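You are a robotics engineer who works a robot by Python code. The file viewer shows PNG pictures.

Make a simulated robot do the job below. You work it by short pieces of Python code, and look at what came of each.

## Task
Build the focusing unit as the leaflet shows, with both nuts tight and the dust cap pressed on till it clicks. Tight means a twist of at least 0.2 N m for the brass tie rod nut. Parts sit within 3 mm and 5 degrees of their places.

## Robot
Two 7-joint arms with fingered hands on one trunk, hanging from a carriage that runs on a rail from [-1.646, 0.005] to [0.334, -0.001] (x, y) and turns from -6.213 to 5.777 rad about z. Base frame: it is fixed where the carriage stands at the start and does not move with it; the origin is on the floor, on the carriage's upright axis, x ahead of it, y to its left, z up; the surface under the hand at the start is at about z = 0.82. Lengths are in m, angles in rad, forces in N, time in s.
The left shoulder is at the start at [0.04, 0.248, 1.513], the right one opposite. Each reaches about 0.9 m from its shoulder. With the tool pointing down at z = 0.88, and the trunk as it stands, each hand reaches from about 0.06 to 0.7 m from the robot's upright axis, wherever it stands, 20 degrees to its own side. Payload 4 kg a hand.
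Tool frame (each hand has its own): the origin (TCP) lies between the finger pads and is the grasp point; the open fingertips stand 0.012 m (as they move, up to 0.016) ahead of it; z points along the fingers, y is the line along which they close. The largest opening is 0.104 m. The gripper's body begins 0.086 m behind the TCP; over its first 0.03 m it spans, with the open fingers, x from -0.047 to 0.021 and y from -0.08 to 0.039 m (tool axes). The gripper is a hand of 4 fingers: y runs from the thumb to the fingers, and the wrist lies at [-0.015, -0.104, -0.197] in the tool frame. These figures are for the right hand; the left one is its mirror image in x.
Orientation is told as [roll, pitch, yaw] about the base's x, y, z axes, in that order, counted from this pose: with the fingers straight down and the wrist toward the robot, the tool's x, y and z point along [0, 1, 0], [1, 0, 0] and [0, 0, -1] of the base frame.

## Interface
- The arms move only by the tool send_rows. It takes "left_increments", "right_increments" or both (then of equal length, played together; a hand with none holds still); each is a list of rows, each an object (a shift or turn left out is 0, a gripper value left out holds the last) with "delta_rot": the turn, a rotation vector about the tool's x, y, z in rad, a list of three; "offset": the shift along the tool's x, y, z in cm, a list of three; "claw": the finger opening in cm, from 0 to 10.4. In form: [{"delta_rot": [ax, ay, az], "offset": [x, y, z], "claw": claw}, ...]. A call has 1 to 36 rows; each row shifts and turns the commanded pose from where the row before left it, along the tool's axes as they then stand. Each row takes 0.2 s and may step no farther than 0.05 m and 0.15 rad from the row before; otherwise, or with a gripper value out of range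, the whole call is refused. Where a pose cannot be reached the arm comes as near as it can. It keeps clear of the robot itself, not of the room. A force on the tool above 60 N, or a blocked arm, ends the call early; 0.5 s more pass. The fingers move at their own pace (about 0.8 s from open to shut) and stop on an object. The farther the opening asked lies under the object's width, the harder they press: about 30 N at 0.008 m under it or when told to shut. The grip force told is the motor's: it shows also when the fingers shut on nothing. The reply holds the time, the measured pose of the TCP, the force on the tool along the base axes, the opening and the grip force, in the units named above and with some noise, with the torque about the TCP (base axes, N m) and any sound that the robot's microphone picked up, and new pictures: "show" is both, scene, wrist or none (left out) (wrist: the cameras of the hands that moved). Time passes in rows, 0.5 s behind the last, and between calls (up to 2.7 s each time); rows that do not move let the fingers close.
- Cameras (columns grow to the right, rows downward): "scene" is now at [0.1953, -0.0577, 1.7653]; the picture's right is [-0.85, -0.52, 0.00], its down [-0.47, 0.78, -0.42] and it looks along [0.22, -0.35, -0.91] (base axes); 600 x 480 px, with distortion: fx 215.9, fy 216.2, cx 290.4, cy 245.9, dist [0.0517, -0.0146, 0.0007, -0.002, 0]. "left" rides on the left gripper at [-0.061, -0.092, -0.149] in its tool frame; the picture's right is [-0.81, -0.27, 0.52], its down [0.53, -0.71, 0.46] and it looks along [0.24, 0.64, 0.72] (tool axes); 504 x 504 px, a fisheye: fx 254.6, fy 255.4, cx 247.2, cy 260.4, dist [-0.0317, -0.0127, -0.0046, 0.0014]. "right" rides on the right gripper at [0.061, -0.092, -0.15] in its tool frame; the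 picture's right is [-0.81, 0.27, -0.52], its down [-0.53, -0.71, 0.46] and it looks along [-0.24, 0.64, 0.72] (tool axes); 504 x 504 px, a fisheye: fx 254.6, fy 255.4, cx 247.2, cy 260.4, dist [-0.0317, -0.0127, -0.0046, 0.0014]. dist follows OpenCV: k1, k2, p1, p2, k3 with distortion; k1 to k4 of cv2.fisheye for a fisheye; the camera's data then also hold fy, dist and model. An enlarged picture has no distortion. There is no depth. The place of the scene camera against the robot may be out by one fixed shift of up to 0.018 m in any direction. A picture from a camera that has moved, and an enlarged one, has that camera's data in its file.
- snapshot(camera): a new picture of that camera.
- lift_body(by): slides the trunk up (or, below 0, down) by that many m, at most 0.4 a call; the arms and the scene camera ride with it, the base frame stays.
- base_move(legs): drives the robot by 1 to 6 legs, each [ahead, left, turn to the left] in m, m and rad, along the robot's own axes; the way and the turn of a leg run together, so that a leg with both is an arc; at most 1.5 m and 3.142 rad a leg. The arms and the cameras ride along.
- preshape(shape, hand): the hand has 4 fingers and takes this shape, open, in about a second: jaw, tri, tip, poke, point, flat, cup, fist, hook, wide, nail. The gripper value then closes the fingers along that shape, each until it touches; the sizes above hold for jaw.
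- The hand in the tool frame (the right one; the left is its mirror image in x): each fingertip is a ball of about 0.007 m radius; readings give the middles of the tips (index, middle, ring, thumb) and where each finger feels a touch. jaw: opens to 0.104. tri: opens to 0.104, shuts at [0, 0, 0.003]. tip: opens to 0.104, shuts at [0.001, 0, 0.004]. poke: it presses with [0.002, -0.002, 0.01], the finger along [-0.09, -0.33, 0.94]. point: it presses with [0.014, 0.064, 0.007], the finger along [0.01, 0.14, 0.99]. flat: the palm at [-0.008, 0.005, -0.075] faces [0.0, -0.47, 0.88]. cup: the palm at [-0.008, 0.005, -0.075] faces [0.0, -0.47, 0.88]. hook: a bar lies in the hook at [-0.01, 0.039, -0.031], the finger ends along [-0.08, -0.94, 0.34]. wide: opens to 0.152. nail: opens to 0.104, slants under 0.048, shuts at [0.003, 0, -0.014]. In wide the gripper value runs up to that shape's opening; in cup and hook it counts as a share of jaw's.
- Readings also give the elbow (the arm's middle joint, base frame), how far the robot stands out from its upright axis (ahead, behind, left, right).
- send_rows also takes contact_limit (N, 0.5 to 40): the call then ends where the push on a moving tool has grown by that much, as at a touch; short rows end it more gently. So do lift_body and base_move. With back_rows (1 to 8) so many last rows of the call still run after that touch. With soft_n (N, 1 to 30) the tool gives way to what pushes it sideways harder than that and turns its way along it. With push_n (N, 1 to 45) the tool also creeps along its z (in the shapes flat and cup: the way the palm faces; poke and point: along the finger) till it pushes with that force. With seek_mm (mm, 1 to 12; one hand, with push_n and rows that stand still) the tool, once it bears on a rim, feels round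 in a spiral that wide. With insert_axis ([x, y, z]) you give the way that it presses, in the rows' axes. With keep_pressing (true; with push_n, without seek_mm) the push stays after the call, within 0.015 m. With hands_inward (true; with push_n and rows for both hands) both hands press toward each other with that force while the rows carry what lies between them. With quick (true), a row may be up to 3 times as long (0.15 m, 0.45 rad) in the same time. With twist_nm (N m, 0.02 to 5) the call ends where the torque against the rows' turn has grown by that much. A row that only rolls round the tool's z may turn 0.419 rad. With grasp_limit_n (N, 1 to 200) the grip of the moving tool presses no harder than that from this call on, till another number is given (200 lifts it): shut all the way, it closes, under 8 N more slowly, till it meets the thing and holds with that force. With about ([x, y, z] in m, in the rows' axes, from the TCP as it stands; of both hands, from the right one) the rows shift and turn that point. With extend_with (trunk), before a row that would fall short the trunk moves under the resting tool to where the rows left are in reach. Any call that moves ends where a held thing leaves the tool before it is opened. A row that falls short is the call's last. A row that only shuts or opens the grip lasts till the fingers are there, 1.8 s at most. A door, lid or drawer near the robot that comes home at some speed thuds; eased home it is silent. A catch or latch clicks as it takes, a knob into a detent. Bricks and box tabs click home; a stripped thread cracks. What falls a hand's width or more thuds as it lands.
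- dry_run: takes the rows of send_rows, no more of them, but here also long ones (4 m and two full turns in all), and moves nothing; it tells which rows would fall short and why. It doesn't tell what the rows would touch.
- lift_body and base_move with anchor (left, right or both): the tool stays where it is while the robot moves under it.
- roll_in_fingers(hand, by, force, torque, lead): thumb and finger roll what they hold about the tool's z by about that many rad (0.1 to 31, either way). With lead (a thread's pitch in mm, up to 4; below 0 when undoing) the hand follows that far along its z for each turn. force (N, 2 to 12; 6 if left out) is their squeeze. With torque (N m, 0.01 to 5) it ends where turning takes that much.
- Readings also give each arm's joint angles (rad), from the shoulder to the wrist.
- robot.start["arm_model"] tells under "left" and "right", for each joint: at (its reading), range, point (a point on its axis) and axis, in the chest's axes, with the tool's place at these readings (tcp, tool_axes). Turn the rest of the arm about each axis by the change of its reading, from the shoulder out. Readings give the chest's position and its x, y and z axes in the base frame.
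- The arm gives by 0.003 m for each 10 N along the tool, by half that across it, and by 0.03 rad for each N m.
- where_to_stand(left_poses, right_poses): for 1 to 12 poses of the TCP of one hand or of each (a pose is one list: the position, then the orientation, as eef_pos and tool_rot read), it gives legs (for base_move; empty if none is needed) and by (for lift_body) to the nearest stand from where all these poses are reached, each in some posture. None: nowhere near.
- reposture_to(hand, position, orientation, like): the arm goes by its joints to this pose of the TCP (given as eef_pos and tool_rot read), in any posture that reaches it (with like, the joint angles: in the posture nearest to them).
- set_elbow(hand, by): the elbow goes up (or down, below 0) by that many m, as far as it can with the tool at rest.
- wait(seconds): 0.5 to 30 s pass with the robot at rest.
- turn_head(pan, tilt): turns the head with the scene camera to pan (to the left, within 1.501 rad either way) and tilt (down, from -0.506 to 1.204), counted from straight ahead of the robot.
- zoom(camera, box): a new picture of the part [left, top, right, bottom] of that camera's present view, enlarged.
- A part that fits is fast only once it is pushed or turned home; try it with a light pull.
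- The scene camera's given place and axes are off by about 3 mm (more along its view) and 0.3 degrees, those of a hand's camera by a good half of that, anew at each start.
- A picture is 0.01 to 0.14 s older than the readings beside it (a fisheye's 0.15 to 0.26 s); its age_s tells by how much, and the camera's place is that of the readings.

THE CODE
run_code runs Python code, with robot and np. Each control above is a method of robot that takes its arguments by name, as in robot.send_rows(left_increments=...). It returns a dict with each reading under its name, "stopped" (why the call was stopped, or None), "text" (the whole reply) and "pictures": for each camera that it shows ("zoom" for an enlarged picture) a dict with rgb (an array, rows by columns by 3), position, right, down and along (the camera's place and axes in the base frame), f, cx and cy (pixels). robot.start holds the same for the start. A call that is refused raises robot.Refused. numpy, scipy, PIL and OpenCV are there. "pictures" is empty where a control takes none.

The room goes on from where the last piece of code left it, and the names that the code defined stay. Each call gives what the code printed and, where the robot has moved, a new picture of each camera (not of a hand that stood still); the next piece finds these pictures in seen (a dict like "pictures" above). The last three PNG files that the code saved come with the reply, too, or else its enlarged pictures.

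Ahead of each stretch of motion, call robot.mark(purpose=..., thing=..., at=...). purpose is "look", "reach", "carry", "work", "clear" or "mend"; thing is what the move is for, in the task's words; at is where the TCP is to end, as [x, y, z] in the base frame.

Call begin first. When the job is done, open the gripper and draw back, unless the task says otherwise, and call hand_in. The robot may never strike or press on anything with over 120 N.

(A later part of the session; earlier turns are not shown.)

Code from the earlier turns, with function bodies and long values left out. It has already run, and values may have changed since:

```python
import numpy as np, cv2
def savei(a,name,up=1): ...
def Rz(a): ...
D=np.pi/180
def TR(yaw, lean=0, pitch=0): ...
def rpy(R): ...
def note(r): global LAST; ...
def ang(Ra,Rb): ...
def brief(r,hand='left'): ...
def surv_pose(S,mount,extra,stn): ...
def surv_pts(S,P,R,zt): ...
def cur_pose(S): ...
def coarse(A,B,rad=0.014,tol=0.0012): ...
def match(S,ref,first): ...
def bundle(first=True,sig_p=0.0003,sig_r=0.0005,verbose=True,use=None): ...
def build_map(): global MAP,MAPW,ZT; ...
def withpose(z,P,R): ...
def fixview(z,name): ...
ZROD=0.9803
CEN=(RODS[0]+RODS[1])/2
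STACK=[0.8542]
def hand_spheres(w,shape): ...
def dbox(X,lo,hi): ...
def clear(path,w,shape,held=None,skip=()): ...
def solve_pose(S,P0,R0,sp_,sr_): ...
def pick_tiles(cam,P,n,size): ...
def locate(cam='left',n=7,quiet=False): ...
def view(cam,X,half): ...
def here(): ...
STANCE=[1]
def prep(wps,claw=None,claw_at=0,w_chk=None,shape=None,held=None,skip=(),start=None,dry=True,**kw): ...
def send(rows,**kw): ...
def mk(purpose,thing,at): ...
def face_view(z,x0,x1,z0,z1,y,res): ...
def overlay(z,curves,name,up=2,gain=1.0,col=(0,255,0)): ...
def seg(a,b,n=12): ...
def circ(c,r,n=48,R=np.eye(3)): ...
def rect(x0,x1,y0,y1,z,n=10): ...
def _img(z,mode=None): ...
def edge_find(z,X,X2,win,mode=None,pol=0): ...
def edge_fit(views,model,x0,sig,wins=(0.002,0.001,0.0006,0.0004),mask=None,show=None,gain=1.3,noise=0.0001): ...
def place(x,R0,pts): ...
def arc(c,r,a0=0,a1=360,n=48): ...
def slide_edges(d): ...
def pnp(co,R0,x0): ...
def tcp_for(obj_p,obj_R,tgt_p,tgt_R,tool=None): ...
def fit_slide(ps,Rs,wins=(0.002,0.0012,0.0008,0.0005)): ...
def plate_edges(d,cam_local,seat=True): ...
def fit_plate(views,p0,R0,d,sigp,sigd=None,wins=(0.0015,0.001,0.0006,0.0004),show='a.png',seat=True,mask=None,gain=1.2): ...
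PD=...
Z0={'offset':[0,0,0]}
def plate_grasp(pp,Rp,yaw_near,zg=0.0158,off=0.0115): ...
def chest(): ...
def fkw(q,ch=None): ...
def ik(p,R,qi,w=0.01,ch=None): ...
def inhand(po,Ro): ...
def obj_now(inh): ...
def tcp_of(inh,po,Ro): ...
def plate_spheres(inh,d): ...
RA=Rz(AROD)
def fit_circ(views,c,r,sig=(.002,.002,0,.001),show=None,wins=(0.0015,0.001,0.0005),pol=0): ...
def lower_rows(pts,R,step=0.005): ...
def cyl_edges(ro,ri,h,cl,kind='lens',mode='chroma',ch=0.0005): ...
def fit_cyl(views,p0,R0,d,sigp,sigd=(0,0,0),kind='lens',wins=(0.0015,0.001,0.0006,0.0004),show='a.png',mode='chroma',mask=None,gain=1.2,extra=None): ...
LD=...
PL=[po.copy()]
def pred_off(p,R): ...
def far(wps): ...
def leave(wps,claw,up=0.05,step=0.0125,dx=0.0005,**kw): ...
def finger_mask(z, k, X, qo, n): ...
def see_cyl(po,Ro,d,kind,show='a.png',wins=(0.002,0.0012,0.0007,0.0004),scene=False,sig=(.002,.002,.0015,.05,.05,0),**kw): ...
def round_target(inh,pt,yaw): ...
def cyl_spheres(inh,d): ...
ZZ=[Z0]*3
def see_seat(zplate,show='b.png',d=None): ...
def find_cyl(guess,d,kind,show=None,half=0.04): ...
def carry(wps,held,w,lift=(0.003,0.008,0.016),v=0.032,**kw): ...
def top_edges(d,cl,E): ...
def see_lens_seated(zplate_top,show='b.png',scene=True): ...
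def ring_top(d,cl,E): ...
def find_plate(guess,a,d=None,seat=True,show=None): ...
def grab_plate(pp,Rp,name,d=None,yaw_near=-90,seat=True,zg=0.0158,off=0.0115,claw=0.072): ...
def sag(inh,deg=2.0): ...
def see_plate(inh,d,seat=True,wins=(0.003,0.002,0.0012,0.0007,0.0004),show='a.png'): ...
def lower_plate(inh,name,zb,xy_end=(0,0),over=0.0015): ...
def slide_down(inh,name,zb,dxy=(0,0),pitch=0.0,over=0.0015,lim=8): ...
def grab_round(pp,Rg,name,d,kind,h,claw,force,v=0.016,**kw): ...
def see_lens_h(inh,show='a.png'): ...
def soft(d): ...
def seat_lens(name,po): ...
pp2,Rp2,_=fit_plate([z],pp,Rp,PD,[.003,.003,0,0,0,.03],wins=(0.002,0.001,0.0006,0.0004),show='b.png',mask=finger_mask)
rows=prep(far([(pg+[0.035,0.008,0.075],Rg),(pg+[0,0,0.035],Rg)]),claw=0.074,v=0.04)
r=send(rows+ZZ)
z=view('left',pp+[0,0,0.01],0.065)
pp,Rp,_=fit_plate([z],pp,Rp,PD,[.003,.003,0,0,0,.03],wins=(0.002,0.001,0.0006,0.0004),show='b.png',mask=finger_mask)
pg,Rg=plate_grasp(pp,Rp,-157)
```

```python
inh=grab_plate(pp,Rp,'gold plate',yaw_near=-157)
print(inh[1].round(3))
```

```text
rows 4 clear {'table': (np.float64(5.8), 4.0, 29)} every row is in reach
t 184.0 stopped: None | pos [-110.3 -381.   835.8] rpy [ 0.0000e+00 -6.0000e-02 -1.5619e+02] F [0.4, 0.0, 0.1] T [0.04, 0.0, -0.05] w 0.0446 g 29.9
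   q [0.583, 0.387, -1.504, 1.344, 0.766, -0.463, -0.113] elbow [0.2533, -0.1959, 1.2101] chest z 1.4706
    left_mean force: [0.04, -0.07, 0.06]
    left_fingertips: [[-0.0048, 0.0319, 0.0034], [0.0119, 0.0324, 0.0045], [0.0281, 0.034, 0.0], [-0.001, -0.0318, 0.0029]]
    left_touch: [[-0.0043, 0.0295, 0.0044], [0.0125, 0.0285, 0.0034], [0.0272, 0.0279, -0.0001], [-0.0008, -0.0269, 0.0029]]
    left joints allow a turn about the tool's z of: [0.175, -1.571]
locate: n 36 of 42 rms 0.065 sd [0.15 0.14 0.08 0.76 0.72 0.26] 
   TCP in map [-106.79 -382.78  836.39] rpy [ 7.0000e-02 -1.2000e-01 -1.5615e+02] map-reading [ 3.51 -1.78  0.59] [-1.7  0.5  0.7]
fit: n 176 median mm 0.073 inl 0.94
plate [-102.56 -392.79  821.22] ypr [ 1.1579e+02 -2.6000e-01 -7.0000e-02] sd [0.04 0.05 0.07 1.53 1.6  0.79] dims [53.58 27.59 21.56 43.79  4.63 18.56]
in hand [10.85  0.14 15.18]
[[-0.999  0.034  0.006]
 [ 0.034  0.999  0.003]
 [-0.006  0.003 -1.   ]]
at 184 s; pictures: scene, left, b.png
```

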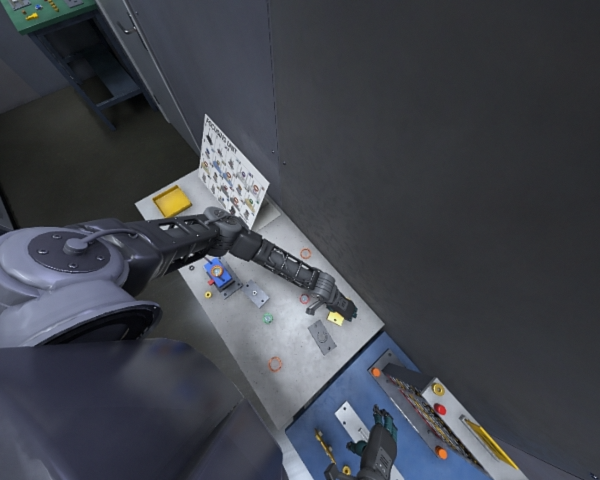

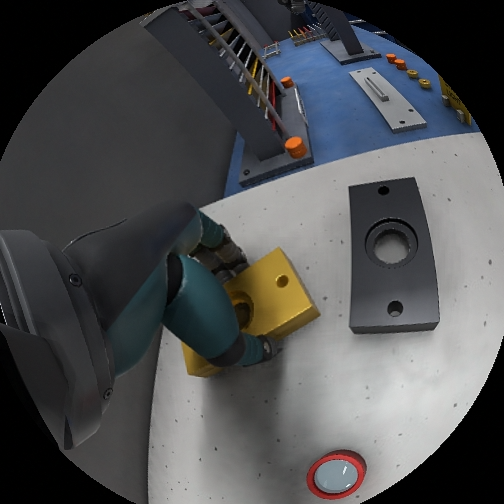

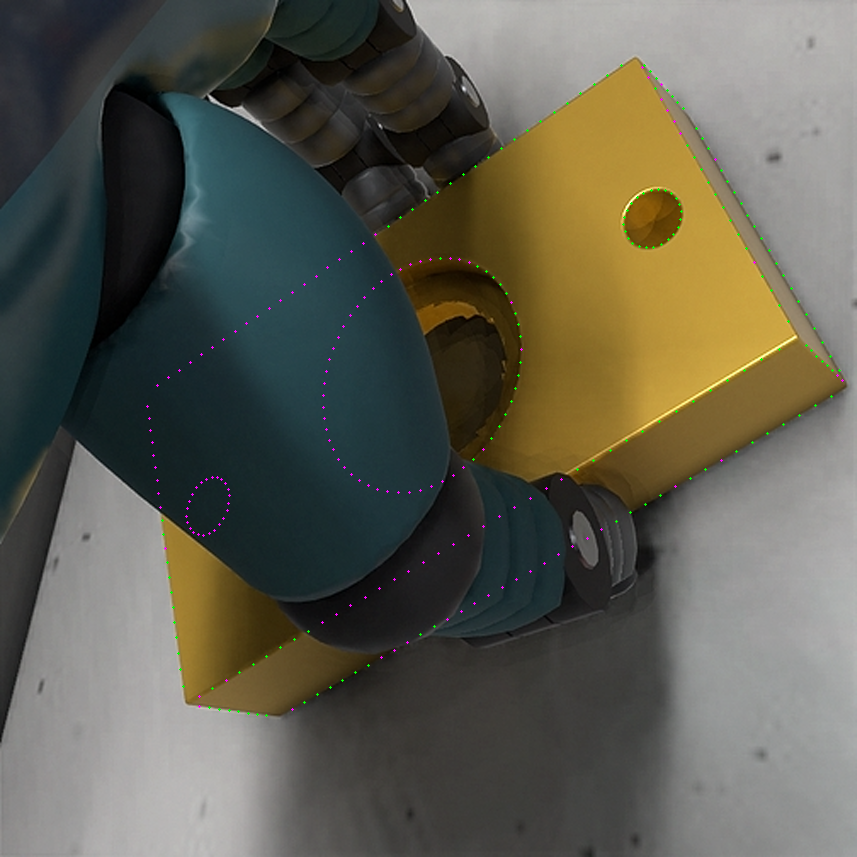

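```python
if inh[1][0,0]<0: inh=(inh[0],inh[1]@Rz(np.pi))
inh_s=sag(inh)
pT,RT=tcp_of(inh_s,np.r_[CEN,ZROD+0.007],RA); print(np.round(pT*1000,1),np.round(np.array(rpy(RT))/D,2))
held=plate_spheres(inh_s,PD)
wps=[(np.array([0.01,0.01,0.06]),None),(np.r_[0.17,-0.24,pT[2]-0.012],TR(-108)),(pT+[-0.02,-0.035,0.012],RT),(pT+[0,0,0.008],RT),(pT,RT)]
rows=carry(wps,held,0.05,v=0.034,blend=0.04)
```

```text
[ 282.5 -111.3 1002.3] [  2.34  -0.18 -91.98]
rows 24 {'rodA': (np.float64(3.2), 21.0, 125), 'rodB': (np.float64(3.5), 21.0, 48), 'table': (np.float64(-1.6), 0.0, 129)} every row is in reach
at 184 s; pictures: scene
```

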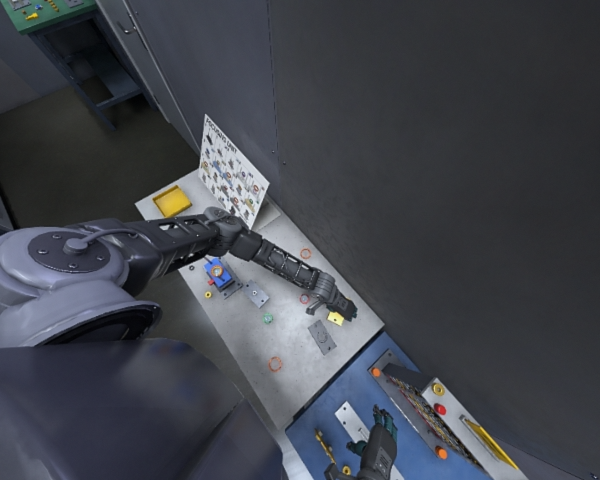

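```python
mk('carry','gold plate',pT); r=send(rows); locate()
po,Ro=see_plate(inh_s,PD); inh=inhand(po,Ro); print('in hand',np.round(inh[0]*1000,2))
```

```text
t 188.9 stopped: None | pos [ 281.  -112.5 1003.3] rpy [  2.29   0.29 -92.19] F [-0.5, 0.4, -2.5] T [0.01, 0.0, -0.01] w 0.0434 g 29.8
   q [-0.483, 1.784, -1.169, 2.398, -0.958, -0.953, 2.262] elbow [0.4732, -0.0449, 1.5016] chest z 1.4702
    left_mean force: [0.06, 0.19, -2.63]
    left_fingertips: [[-0.0057, 0.0316, 0.0042], [0.0109, 0.0322, 0.0042], [0.0278, 0.0327, 0.0001], [0.0001, -0.032, 0.0037]]
    left_touch: [[-0.0061, 0.0292, 0.0046], [0.011, 0.0279, 0.0041], [0.0272, 0.0284, 0.0005], [0.0, -0.0287, 0.0037]]
    left joints allow a turn about the tool's z of: [2.269, -2.269]
locate: n 215 of 289 rms 0.095 sd [0.04 0.04 0.03 0.1  0.06 0.05] 
   TCP in map [ 281.68 -113.04 1002.66] rpy [  2.3    0.24 -92.19] map-reading [ 0.68 -0.54 -0.64] [-0.8 -0.   0.1]
fit: n 179 median mm 0.049 inl 0.98
plate [ 293.21 -113.52  986.69] ypr [-1.54 -0.91  0.31] sd [0.03 0.05 0.07 1.5  1.19 0.66] dims [53.58 27.59 21.56 43.79  4.63 18.56]
  holes - rods mm [array([-0.42, -2.74]), array([-0.19, -0.45])] over tips 6.39 shift from expected [ 0.51  0.03 -0.93]
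in hand [10.9   0.1  16.42]
at 189 s; pictures: scene, left, a.png
```

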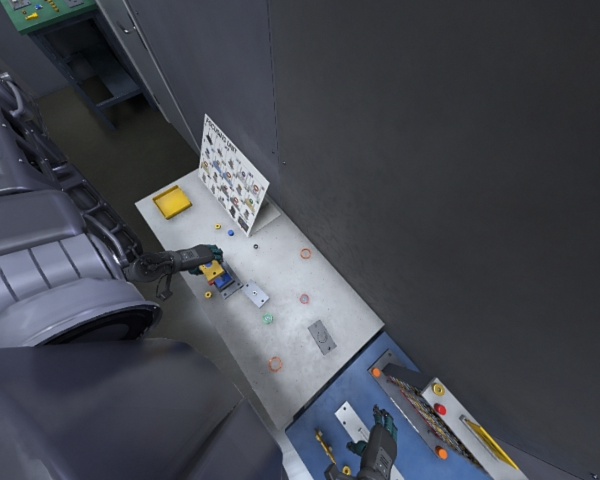

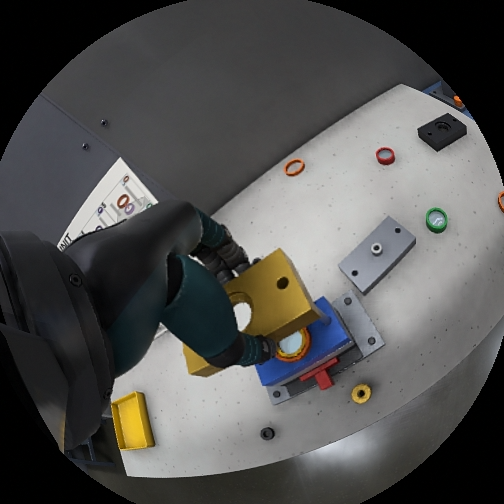

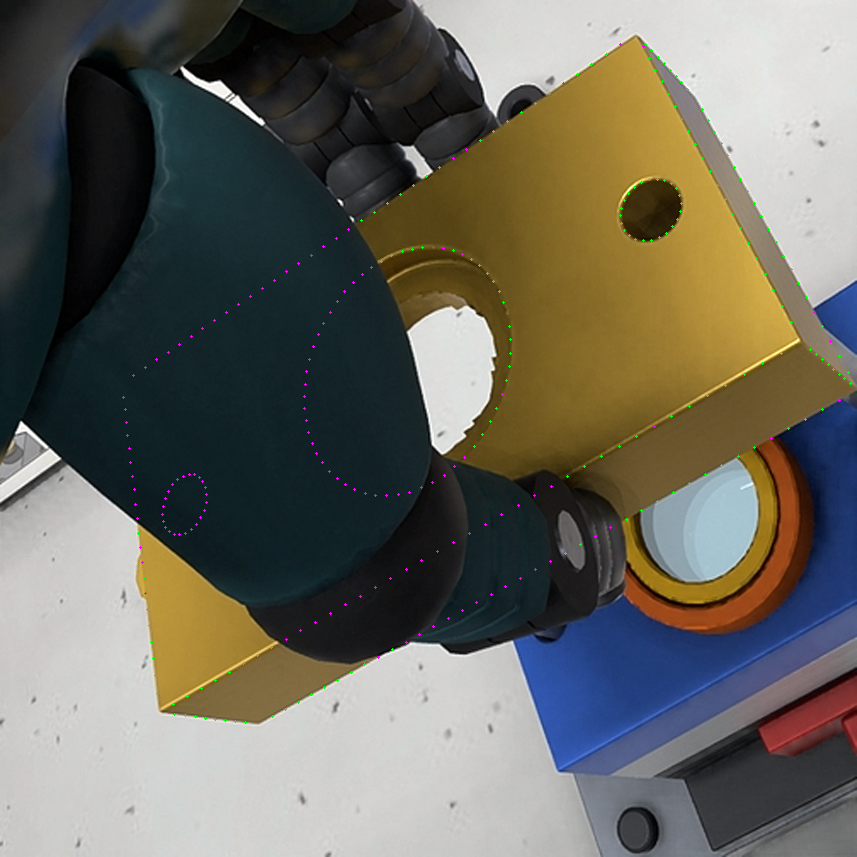

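```python
pT,RT=tcp_of(inh,np.r_[CEN,ZROD+0.001],RA); pE=pT+[0,0,STACK[0]-0.0015-(ZROD+0.001)]
rr=lower_rows([(pT,0.004),(pE,0.01)],RT); print(robot.dry_run(left_increments=rr)['text'][:300])
print(clear([(pT,RT),(pE,RT)],0.05,'jaw'))
r=lower_plate(inh,'gold plate',STACK[0])
po,Ro=see_plate(inh,PD); print('over its place mm',round((po[2]-STACK[0])*1000,2))
```

```text
every row is in reach
left fingertips at the last pose, as now bent (base frame): [[0.276, -0.143, 0.909], [0.293, -0.145, 0.909], [0.309, -0.145, 0.914], [0.282, -0.079, 0.91]]
{'rodA': (np.float64(12.1), 1.0, 18), 'rodB': (np.float64(8.4), 1.0, 16), 'stack': (np.float64(5.2), 1.0, 29)}
26
t 194.9 stopped: stopped in row 27 (left hand): the force on the tool changed by as much as was asked; the commanded pose now lies on the row's line, as far along as the tool got | pos [ 280.1 -110.2  915.1] rpy [  1.6   -0.46 -90.36] F [-1.4, 0.6, -1.2] T [-0.02, 0.02, -0.04] w 0.0408 g 29.9
   q [-0.459, 1.489, -1.143, 2.115, -0.983, -0.866, 2.229] elbow [0.4721, 0.0, 1.4158] chest z 1.4702
    left_fingertips: [[-0.0056, 0.0308, 0.0039], [0.0096, 0.0304, 0.0026], [0.0266, 0.0309, 0.0014], [-0.0001, -0.0285, 0.0034]]
    left_touch: [[-0.006, 0.0279, 0.004], [0.0105, 0.0281, 0.0032], [0.0269, 0.0275, -0.0005], [0.0004, -0.0282, 0.0019]]
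    left joints allow a turn about the tool's z of: [0.873, -2.793]
    stopped in row 27 (left hand): the force on the tool changed by as much as was asked; the commanded pose now lies on the row's line, as far along as the tool got
locate: n 179 of 236 rms 0.062 sd [0.03 0.03 0.02 0.08 0.06 0.05] 
   TCP in map [ 282.64 -111.9   914.84] rpy [  1.56  -0.46 -90.45] map-reading [ 2.54 -1.7  -0.26] [ 0.1  0.7 -1.6]
fit: n 172 median mm 0.046 inl 0.98
plate [ 293.77 -112.01  898.44] ypr [0.08 0.05 0.12] sd [0.04 0.05 0.07 1.42 1.35 0.72] dims [53.58 27.59 21.56 43.79  4.63 18.56]
  holes - rods mm [array([ 0.16, -0.  ]), array([ 0.35, -0.18])] over tips -81.86 shift from expected [-0.21  0.2  -0.29]
over its place mm 0.71
at 195 s; pictures: scene, left, a.png
```

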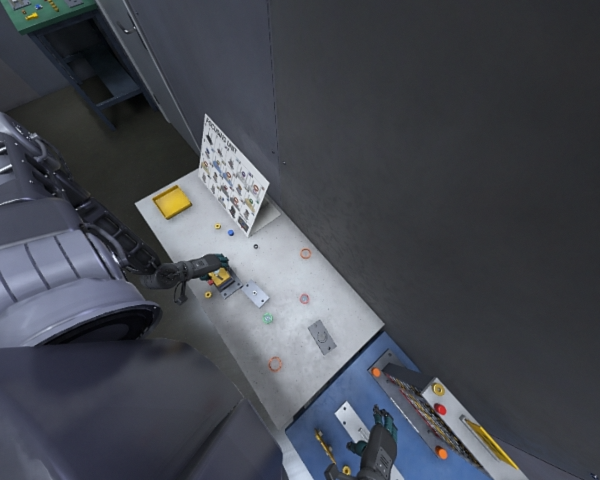

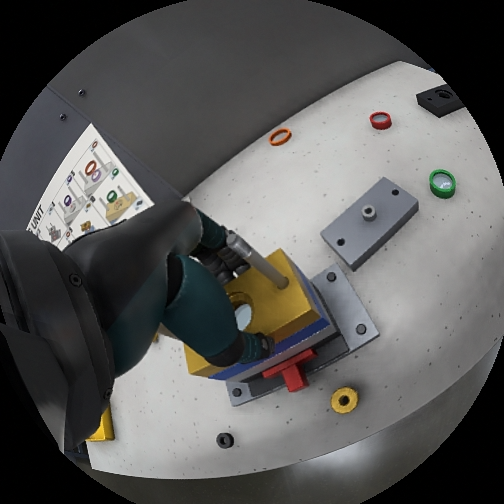

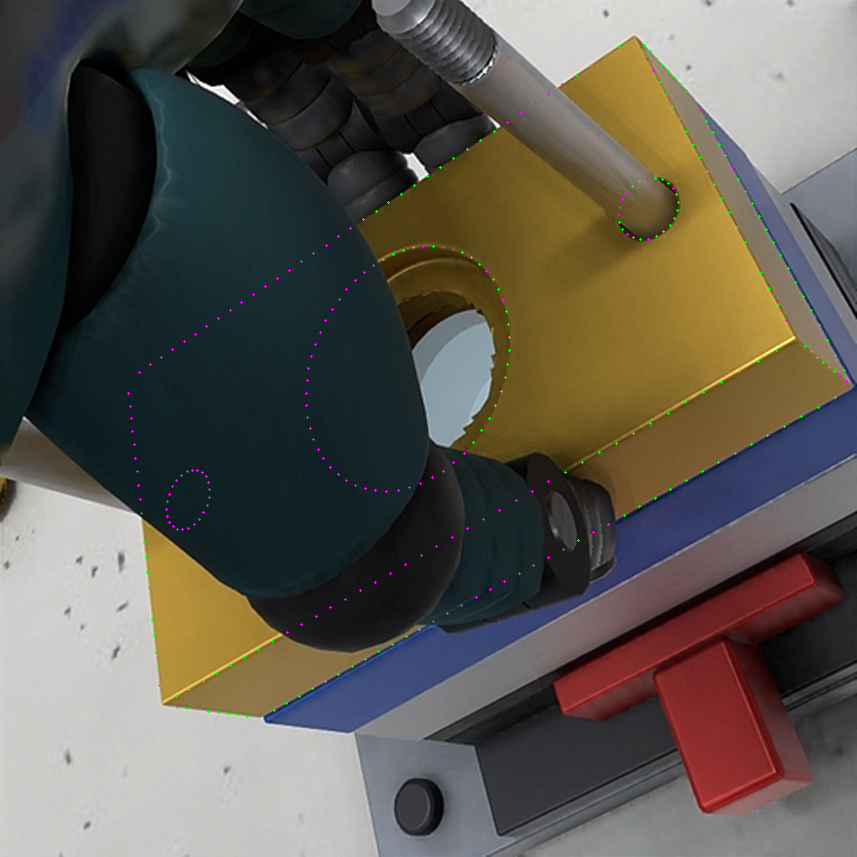

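```python
pL=find_cyl((0.045,-0.156),LD,'lens',show='b.png')
Rg=TR(-118); pg=np.r_[pL[:2],ZT+0.0156]
rows=leave([(np.array([-0.01,0,0.098]),None),(np.r_[0.19,-0.125,1.012],TR(-100)),(pg+[0.02,0.005,0.075],Rg),(pg+[0,0,0.045],Rg)],0.074,up=0.05,blend=0.03)
```

```text
fit: n 75 median mm 0.023 inl 0.92
lens [  44.16 -157.61  820.56] axis tilt deg [0. 0.] sd [0.02 0.02 0.   0.   0.  ] dims [17.93 13.88 13.67]
rows 17 {'rodA': (np.float64(13.3), 0.0, 18), 'rodB': (np.float64(10.0), 0.0, 16), 'stack': (np.float64(14.7), 0.0, 29)} every row is in reach
at 195 s; pictures: scene, b.png
```

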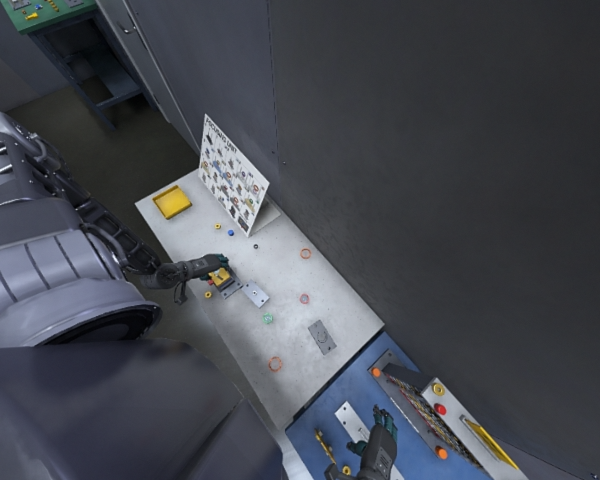

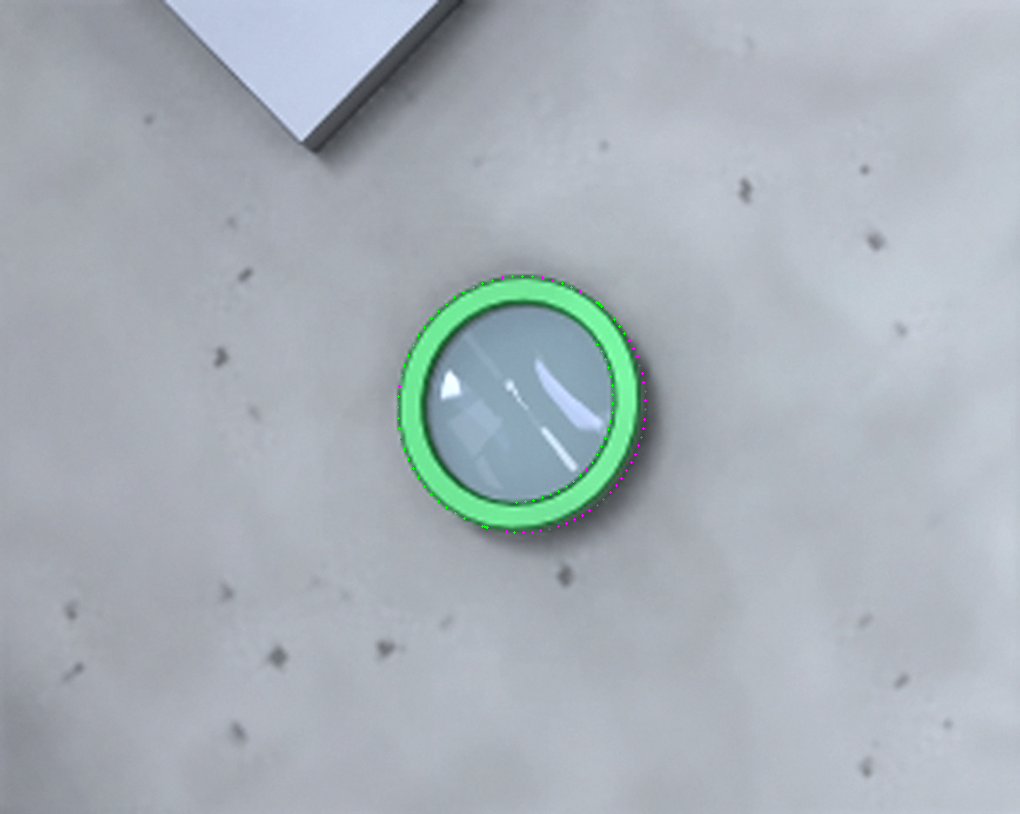

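```python
mk('clear','gold plate',[0.272,-0.112,1.012])
r=send(rows[:8]); 
mk('reach','green lens',pg); r=send(rows[8:]+[Z0])
r=robot.preshape(shape='tri',hand='left'); note(r); locate()
a,b=see_cyl(pL,np.eye(3),LD,'lens',sig=(.002,.002,0,0,0,0)); pL=a
z=view('scene',[*CEN,0.91],0.08); savei(np.clip(np.asarray(z['rgb'])*1.1,0,255),'b.png',1.3)
```

```text
t 197.6 stopped: None | pos [ 256.  -111.3 1011.8] rpy [  1.2   0.  -92.3] F [-0.6, 0.3, -0.4] T [0.01, 0.0, -0.03] w 0.073 g 0.0
   q [-0.482, 1.761, -1.175, 2.45, -0.944, -0.983, 2.21] elbow [0.474, -0.0376, 1.4932] chest z 1.4702
    left_fingertips: [[-0.007, 0.044, 0.0042], [0.0101, 0.0444, 0.0032], [0.0279, 0.0435, 0.0006], [0.0002, -0.0447, 0.0029]]
    left joints allow a turn about the tool's z of: [2.269, -0.698]
t 199.7 stopped: None | pos [  44.2 -155.4  878.8] rpy [ 6.0000e-02  1.7000e-01 -1.1826e+02] F [-0.1, -0.2, 1.0] T [0.02, 0.01, 0.01] w 0.073 g 0.0
   q [-0.255, 0.93, -1.164, 2.073, -0.578, -0.738, 1.169] elbow [0.3943, 0.0266, 1.2565] chest z 1.4702
    left_mean force: [-0.02, -0.28, -0.02]
    left_fingertips: [[-0.007, 0.044, 0.0042], [0.0101, 0.0444, 0.0032], [0.0279, 0.0435, 0.0006], [0.0002, -0.0447, 0.0029]]
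    left joints allow a turn about the tool's z of: [1.396, -2.443]
locate: n 106 of 137 rms 0.078 sd [0.05 0.04 0.05 0.16 0.1  0.1 ] 
   TCP in map [  45.41 -158.46  880.36] rpy [ 5.0000e-02  1.0000e-01 -1.1812e+02] map-reading [ 1.01 -2.96  1.46] [-0.7 -0.7  0.5]
fit: n 94 median mm 0.02 inl 1.0
lens [  43.84 -157.38  820.56] axis tilt deg [0. 0.] sd [0.02 0.02 0.   0.   0.  ] dims [17.93 13.88 13.67]
at 201 s; pictures: scene, left, a.png, b.png
```

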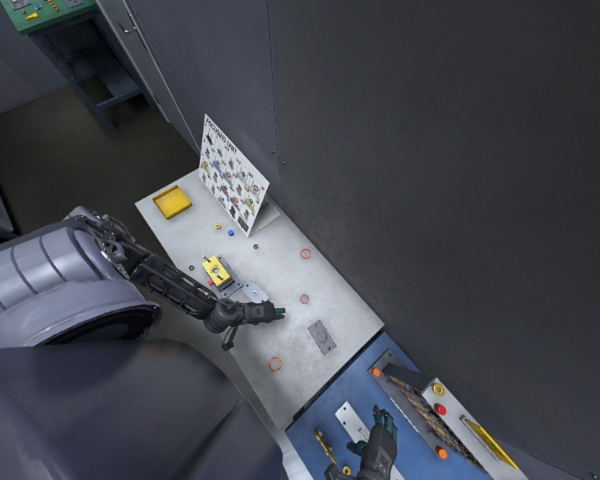

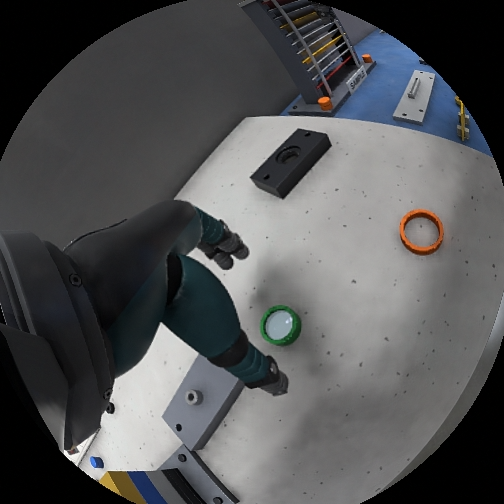

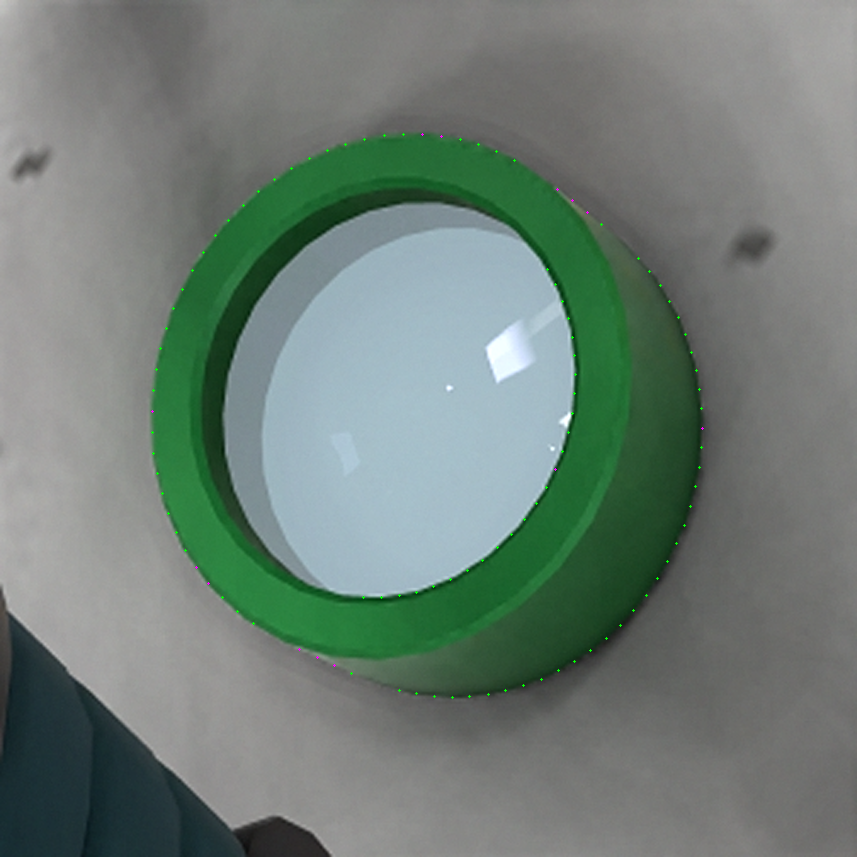

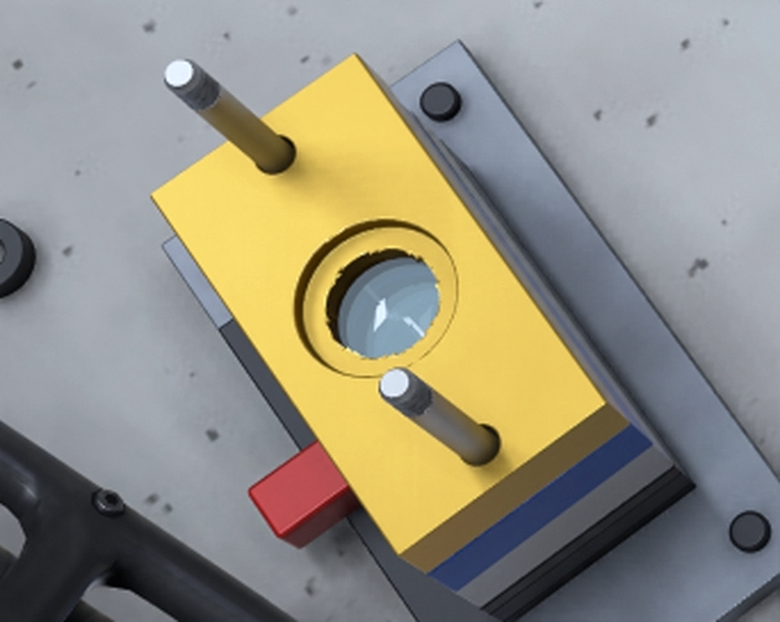

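```python
zgold=STACK[0]; STACK[0]=zgold+PD[2]; print(PL if 'PL' in globals() else None)
inh=grab_round(pL,Rg,'green lens',LD,'lens',0.0156,0.052,12)
```

```text
[array([ 0.29403265, -0.11151194,  0.85483213]), array([ 0.29346288, -0.11159388,  0.87659997])]
rows 5 clear {'table': (np.float64(5.6), 5.0, 29)} every row is in reach
t 203.7 stopped: None | pos [  42.4 -156.1  837.5] rpy [ 0.0000e+00  1.1000e-01 -1.1814e+02] F [0.5, 0.0, 0.0] T [0.01, -0.02, -0.03] w 0.0272 g 12.4
   q [-0.244, 0.853, -1.173, 1.918, -0.644, -0.665, 1.229] elbow [0.3763, 0.0249, 1.2361] chest z 1.4706
    left_mean force: [0.05, -0.03, 0.24]
    left_fingertips: [[-0.009, 0.0194, 0.0039], [0.009, 0.0194, 0.0037], [0.0251, -0.0071, -0.0633], [0.0002, -0.025, 0.0031]]
    left_touch: [[-0.0067, 0.0152, 0.0044], [0.007, 0.016, 0.0039], -, [0.0006, -0.019, 0.0042]]
    left joints allow a turn about the tool's z of: [1.396, -2.443]
locate: n 77 of 91 rms 0.08 sd [0.05 0.06 0.06 0.33 0.1  0.12] 
   TCP in map [  44.42 -157.14  838.16] rpy [ 5.0000e-02  1.2000e-01 -1.1811e+02] map-reading [ 2.02 -1.04  0.66] [-0.4 -0.8  0.6]
fit: n 57 median mm 0.024 inl 0.98
lens [  44.59 -156.01  820.54] axis tilt deg [0.46 0.83] sd [0.07 0.17 0.24 3.46 5.58] dims [17.93 13.88 13.67]
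in hand [-0.39 -1.04 17.61]
at 204 s; pictures: scene, left, a.png
```

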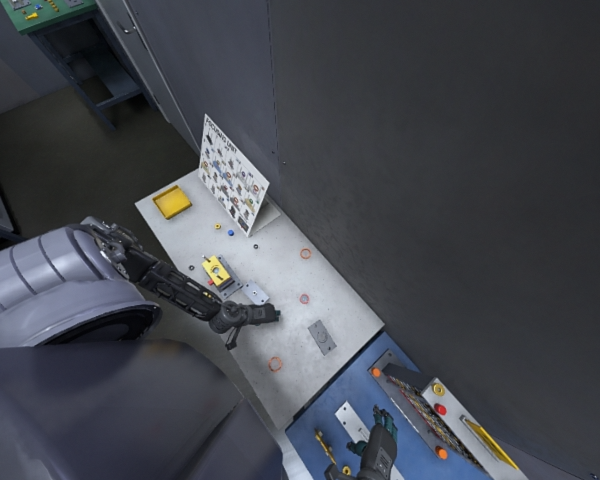

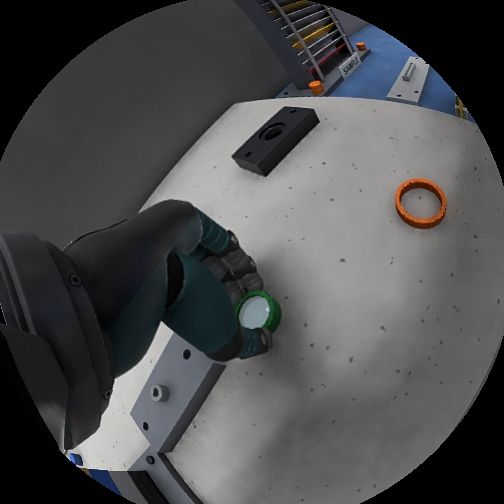

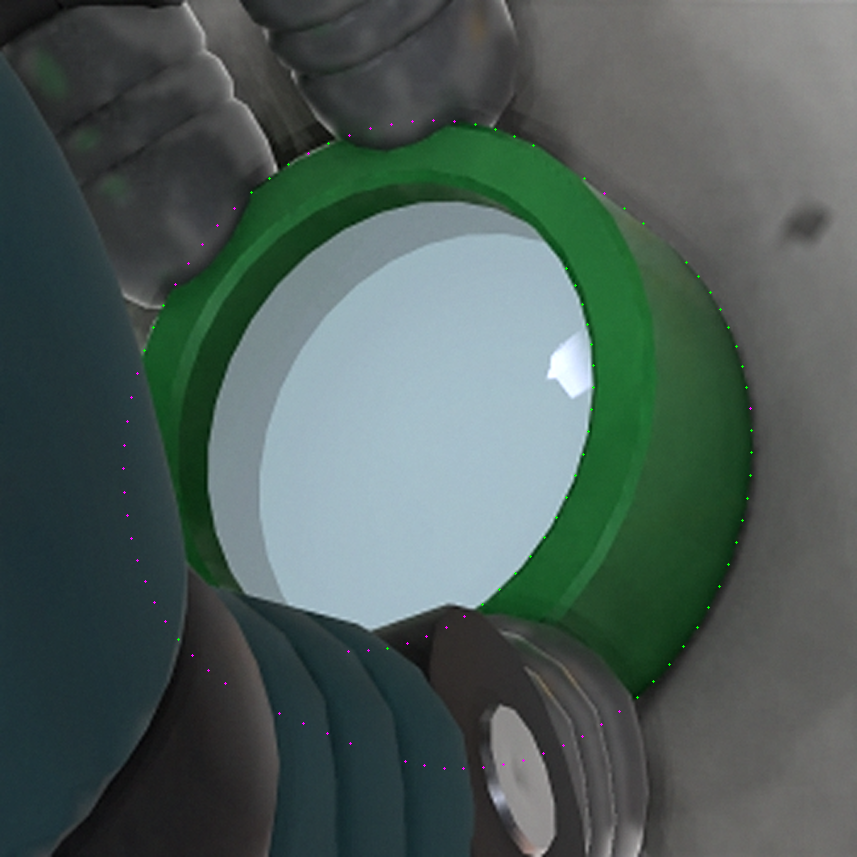

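```python
p,R=here(); mk('reach','green lens',p-[0,0,0.002])
rows=[{'claw':4.0},{'offset':list(R.T@[0,0,-0.0021]*100)},Z0,{'claw':0.0},Z0,Z0]
r=send(rows,grasp_limit_n=12); locate()
a,b=see_cyl(np.r_[obj_now(inh)[0][:2],ZT],np.eye(3),LD,'lens',wins=(0.003,0.002,0.0012,0.0007,0.0004),sig=(.002,.002,.0002,.02,.02,0)); inh=inhand(a,b); print('in hand',np.round(inh[0]*1000,2))
```

```text
t 206.5 stopped: None | pos [  41.7 -156.7  834.6] rpy [ 1.1000e-01  1.1000e-01 -1.1814e+02] F [-1.5, -0.2, 0.3] T [0.01, 0.01, -0.02] w 0.0284 g 11.7
   q [-0.243, 0.848, -1.171, 1.906, -0.646, -0.66, 1.23] elbow [0.3746, 0.0272, 1.2385] chest z 1.4706
    left_mean force: [0.09, 0.05, 0.2]
    left_fingertips: [[-0.0091, 0.0199, 0.0039], [0.0079, 0.0222, 0.0042], [0.0251, -0.0071, -0.0633], [0.0004, -0.0212, 0.0032]]
    left_touch: [[-0.0071, 0.0174, 0.004], [0.0075, 0.0184, 0.0046], -, [0.001, -0.0168, 0.0028]]
    left joints allow a turn about the tool's z of: [1.396, -2.443]
locate: n 92 of 117 rms 0.068 sd [0.05 0.03 0.03 0.12 0.09 0.11] 
   TCP in map [  44.02 -157.86  835.34] rpy [ 6.0000e-02  1.2000e-01 -1.1812e+02] map-reading [ 2.32 -1.16  0.74] [0.5 0.8 0.5]
fit: n 64 median mm 0.024 inl 0.98
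lens [  43.76 -158.54  820.64] axis tilt deg [-1.03  0.18] sd [0.06 0.15 0.2  3.19 4.99] dims [17.93 13.88 13.67]
in hand [ 0.07  0.75 14.7 ]
at 207 s; pictures: scene, a.png
```

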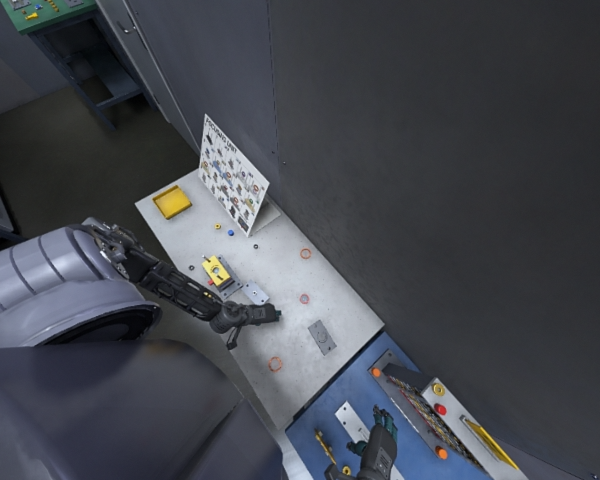

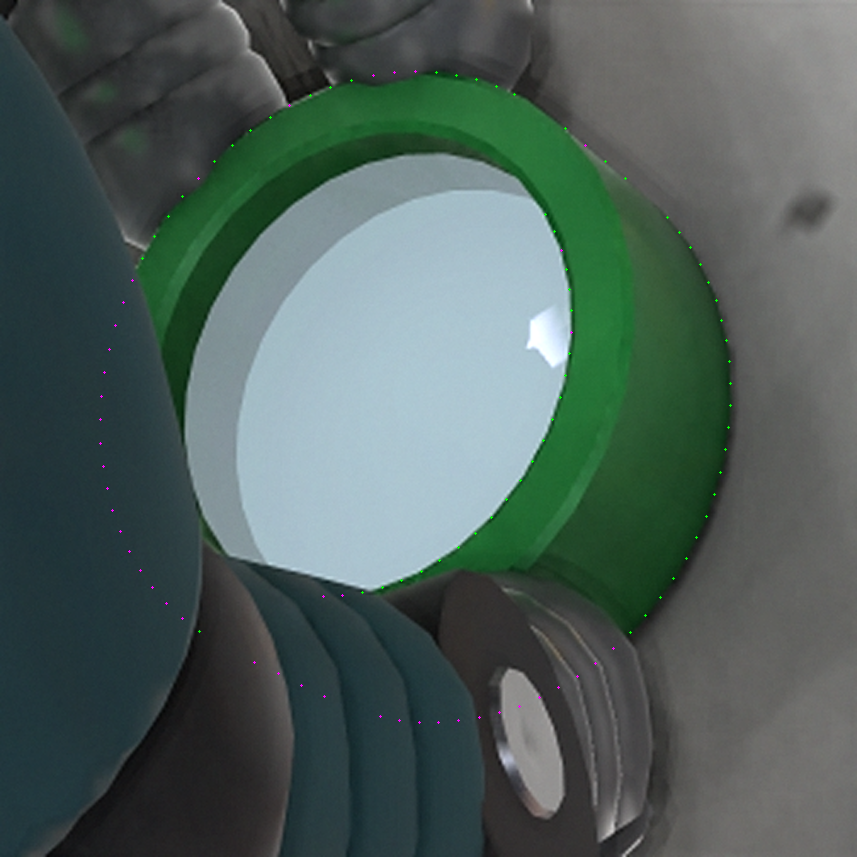

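```python
inh=inhand(np.r_[a[:2],ZT],np.eye(3))
pT,RT=round_target(inh,np.r_[CEN,STACK[0]+0.0065],-116)
held=cyl_spheres(inh,LD)
wps=[(np.array([0.012,0.002,0.06]),None),(np.r_[0.185,-0.122,1.008],RT),(np.r_[pT[0]-0.004,pT[1],1.012],RT),(pT+[0,0,0.025],RT),(pT,RT)]
rows=carry(wps,held,0.034,v=0.032,blend=0.03)
print(clear([(pT,RT),(pT-[0,0,0.009],RT)],0.052,'tri'))
```

```text
rows 20 {'rodA': (np.float64(4.7), 17.0, 36), 'rodB': (np.float64(10.3), 13.5, 43), 'stack': (np.float64(7.6), 17.0, 38), 'table': (np.float64(0.0), 0.0, 37)} every row is in reach
{'rodA': (np.float64(3.6), 0.75, 36), 'rodB': (np.float64(21.2), 1.0, 19), 'stack': (np.float64(2.2), 1.0, 29)}
at 207 s; pictures: scene
```

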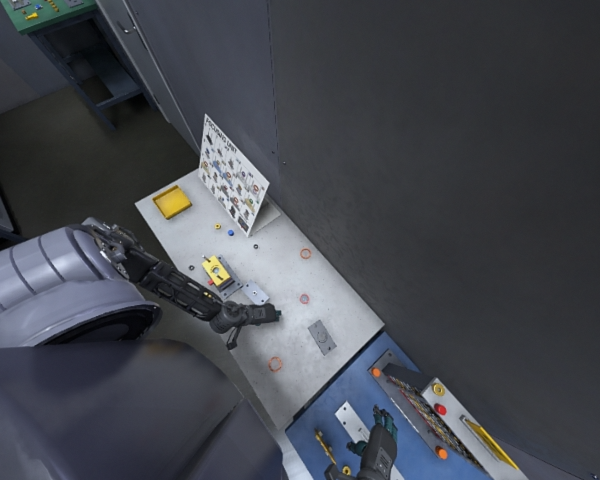

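```python
mk('carry','green lens',pT); r=send(rows); locate()
ps,Rs,_=see_seat(zgold); PL.append(ps); SEAT=np.r_[ps[:2],STACK[0]]
a,b=see_lens_h(inh); inh=inhand(a,b); print('in hand',np.round(inh[0]*1000,2),'lens-seat',np.round((a-SEAT)*1000,2))
```

```text
t 210.6 stopped: None | pos [ 292.4 -106.3  938.6] rpy [ 6.0000e-02 -1.7000e-01 -1.1574e+02] F [0.2, 0.4, -0.2] T [0.0, -0.01, 0.03] w 0.0283 g 12.2
   q [-0.464, 1.663, -1.129, 2.105, -1.391, -0.606, 2.361] elbow [0.4765, -0.0259, 1.4672] chest z 1.4706
    left_mean force: [-0.18, -0.12, -0.15]
    left_fingertips: [[-0.0091, 0.0199, 0.0039], [0.0079, 0.0222, 0.0042], [0.0248, -0.0056, -0.0644], [0.0004, -0.0212, 0.0032]]
    left_touch: [[-0.0066, 0.0176, 0.0047], [0.0072, 0.0171, 0.0044], -, [0.0015, -0.0165, 0.0025]]
    left joints allow a turn about the tool's z of: [0.698, -3.142]
locate: n 212 of 267 rms 0.07 sd [0.03 0.02 0.02 0.07 0.05 0.05] 
   TCP in map [ 293.21 -107.69  939.05] rpy [-6.0000e-02 -7.0000e-02 -1.1578e+02] map-reading [ 0.81 -1.39  0.45] [ 2.4  1.  -0.7]
fit: n 122 median mm 0.077 inl 0.95
plate [ 293.79 -111.99  898.58] ypr [0.07 0.   0.  ] sd [0.04 0.06 0.1  0.   0.   0.81] dims [53.58 27.59 21.56 43.79  4.63 18.56]
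fit: n 61 median mm 0.026 inl 0.95
lens [ 293.21 -108.42  924.27] axis tilt deg [-0.99  0.24] sd [0.06 0.05 0.   3.   4.59] dims [17.93 13.88 13.67]
in hand [ 0.33  0.64 14.77] lens-seat [-0.58  3.57  4.98]
at 211 s; pictures: scene, left, b.png, a.png
```

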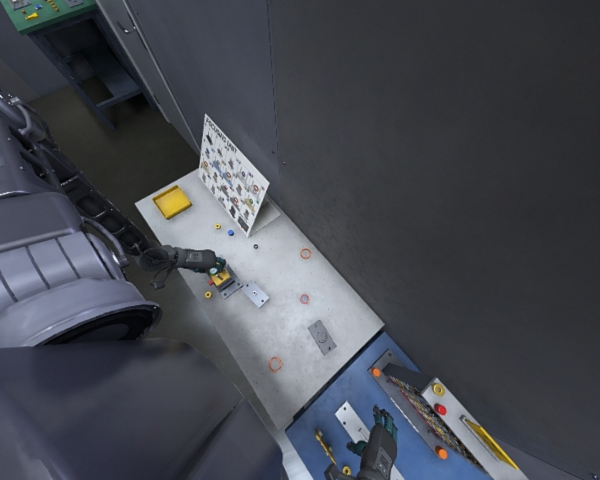

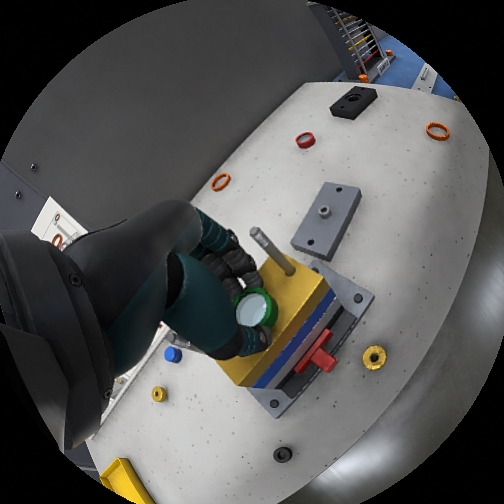

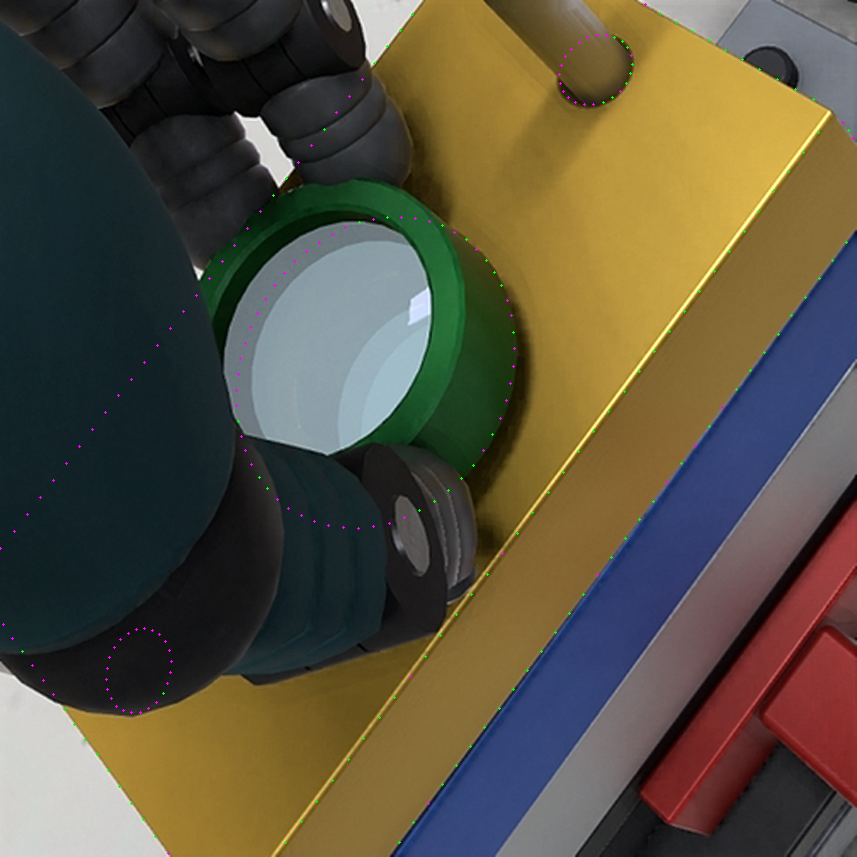

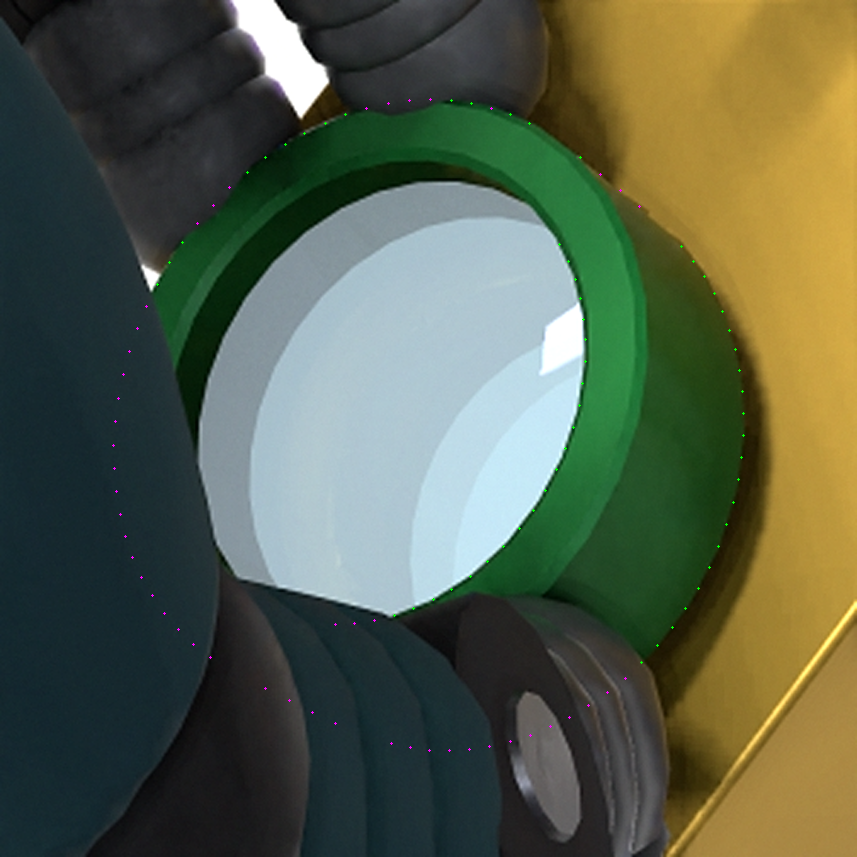

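```python
zgold=0.8985; STACK[0]=zgold+PD[2]; SEAT=np.r_[ps[:2],STACK[0]]
p,R=here(); d=soft(SEAT-a)+[0,0,-0.001]
rows=lower_rows([(p+d,0.0016)],R); mk('carry','green lens',p+d); r=send(rows+ZZ); locate()
a,b=see_lens_h(inh); inh=inhand(a,b); print('in hand',np.round(inh[0]*1000,2),'lens-seat',np.round((a-SEAT)*1000,2))
```

```text
t 211.7 stopped: None | pos [ 292.4 -109.9  938.9] rpy [ 6.0000e-02 -1.7000e-01 -1.1574e+02] F [-0.9, -0.2, -0.4] T [0.0, -0.02, 0.01] w 0.0281 g 11.9
   q [-0.459, 1.66, -1.124, 2.101, -1.384, -0.595, 2.36] elbow [0.4772, -0.0241, 1.4636] chest z 1.4706
    left_mean force: [-0.11, -0.31, -0.53]
    left_fingertips: [[-0.0091, 0.0199, 0.0039], [0.0079, 0.0222, 0.0042], [0.0248, -0.0056, -0.0644], [0.0004, -0.0212, 0.0032]]
    left_touch: [[-0.0058, 0.0173, 0.004], [0.0082, 0.0165, 0.0045], -, [0.0006, -0.0169, 0.0027]]
    left joints allow a turn about the tool's z of: [0.698, -3.142]
locate: n 240 of 303 rms 0.076 sd [0.03 0.02 0.02 0.07 0.05 0.04] 
   TCP in map [ 293.46 -110.94  938.04] rpy [-5.0000e-02 -5.0000e-02 -1.1577e+02] map-reading [ 1.06 -1.04 -0.86] [ 2.7  0.8 -0.6]
fit: n 56 median mm 0.025 inl 1.0
lens [ 293.58 -111.67  923.27] axis tilt deg [-1.22  0.27] sd [0.06 0.05 0.   2.83 4.6 ] dims [17.93 13.88 13.67]
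in hand [ 0.44  0.6  14.77] lens-seat [-0.21  0.32  3.21]
at 212 s; pictures: scene, left, a.png
```

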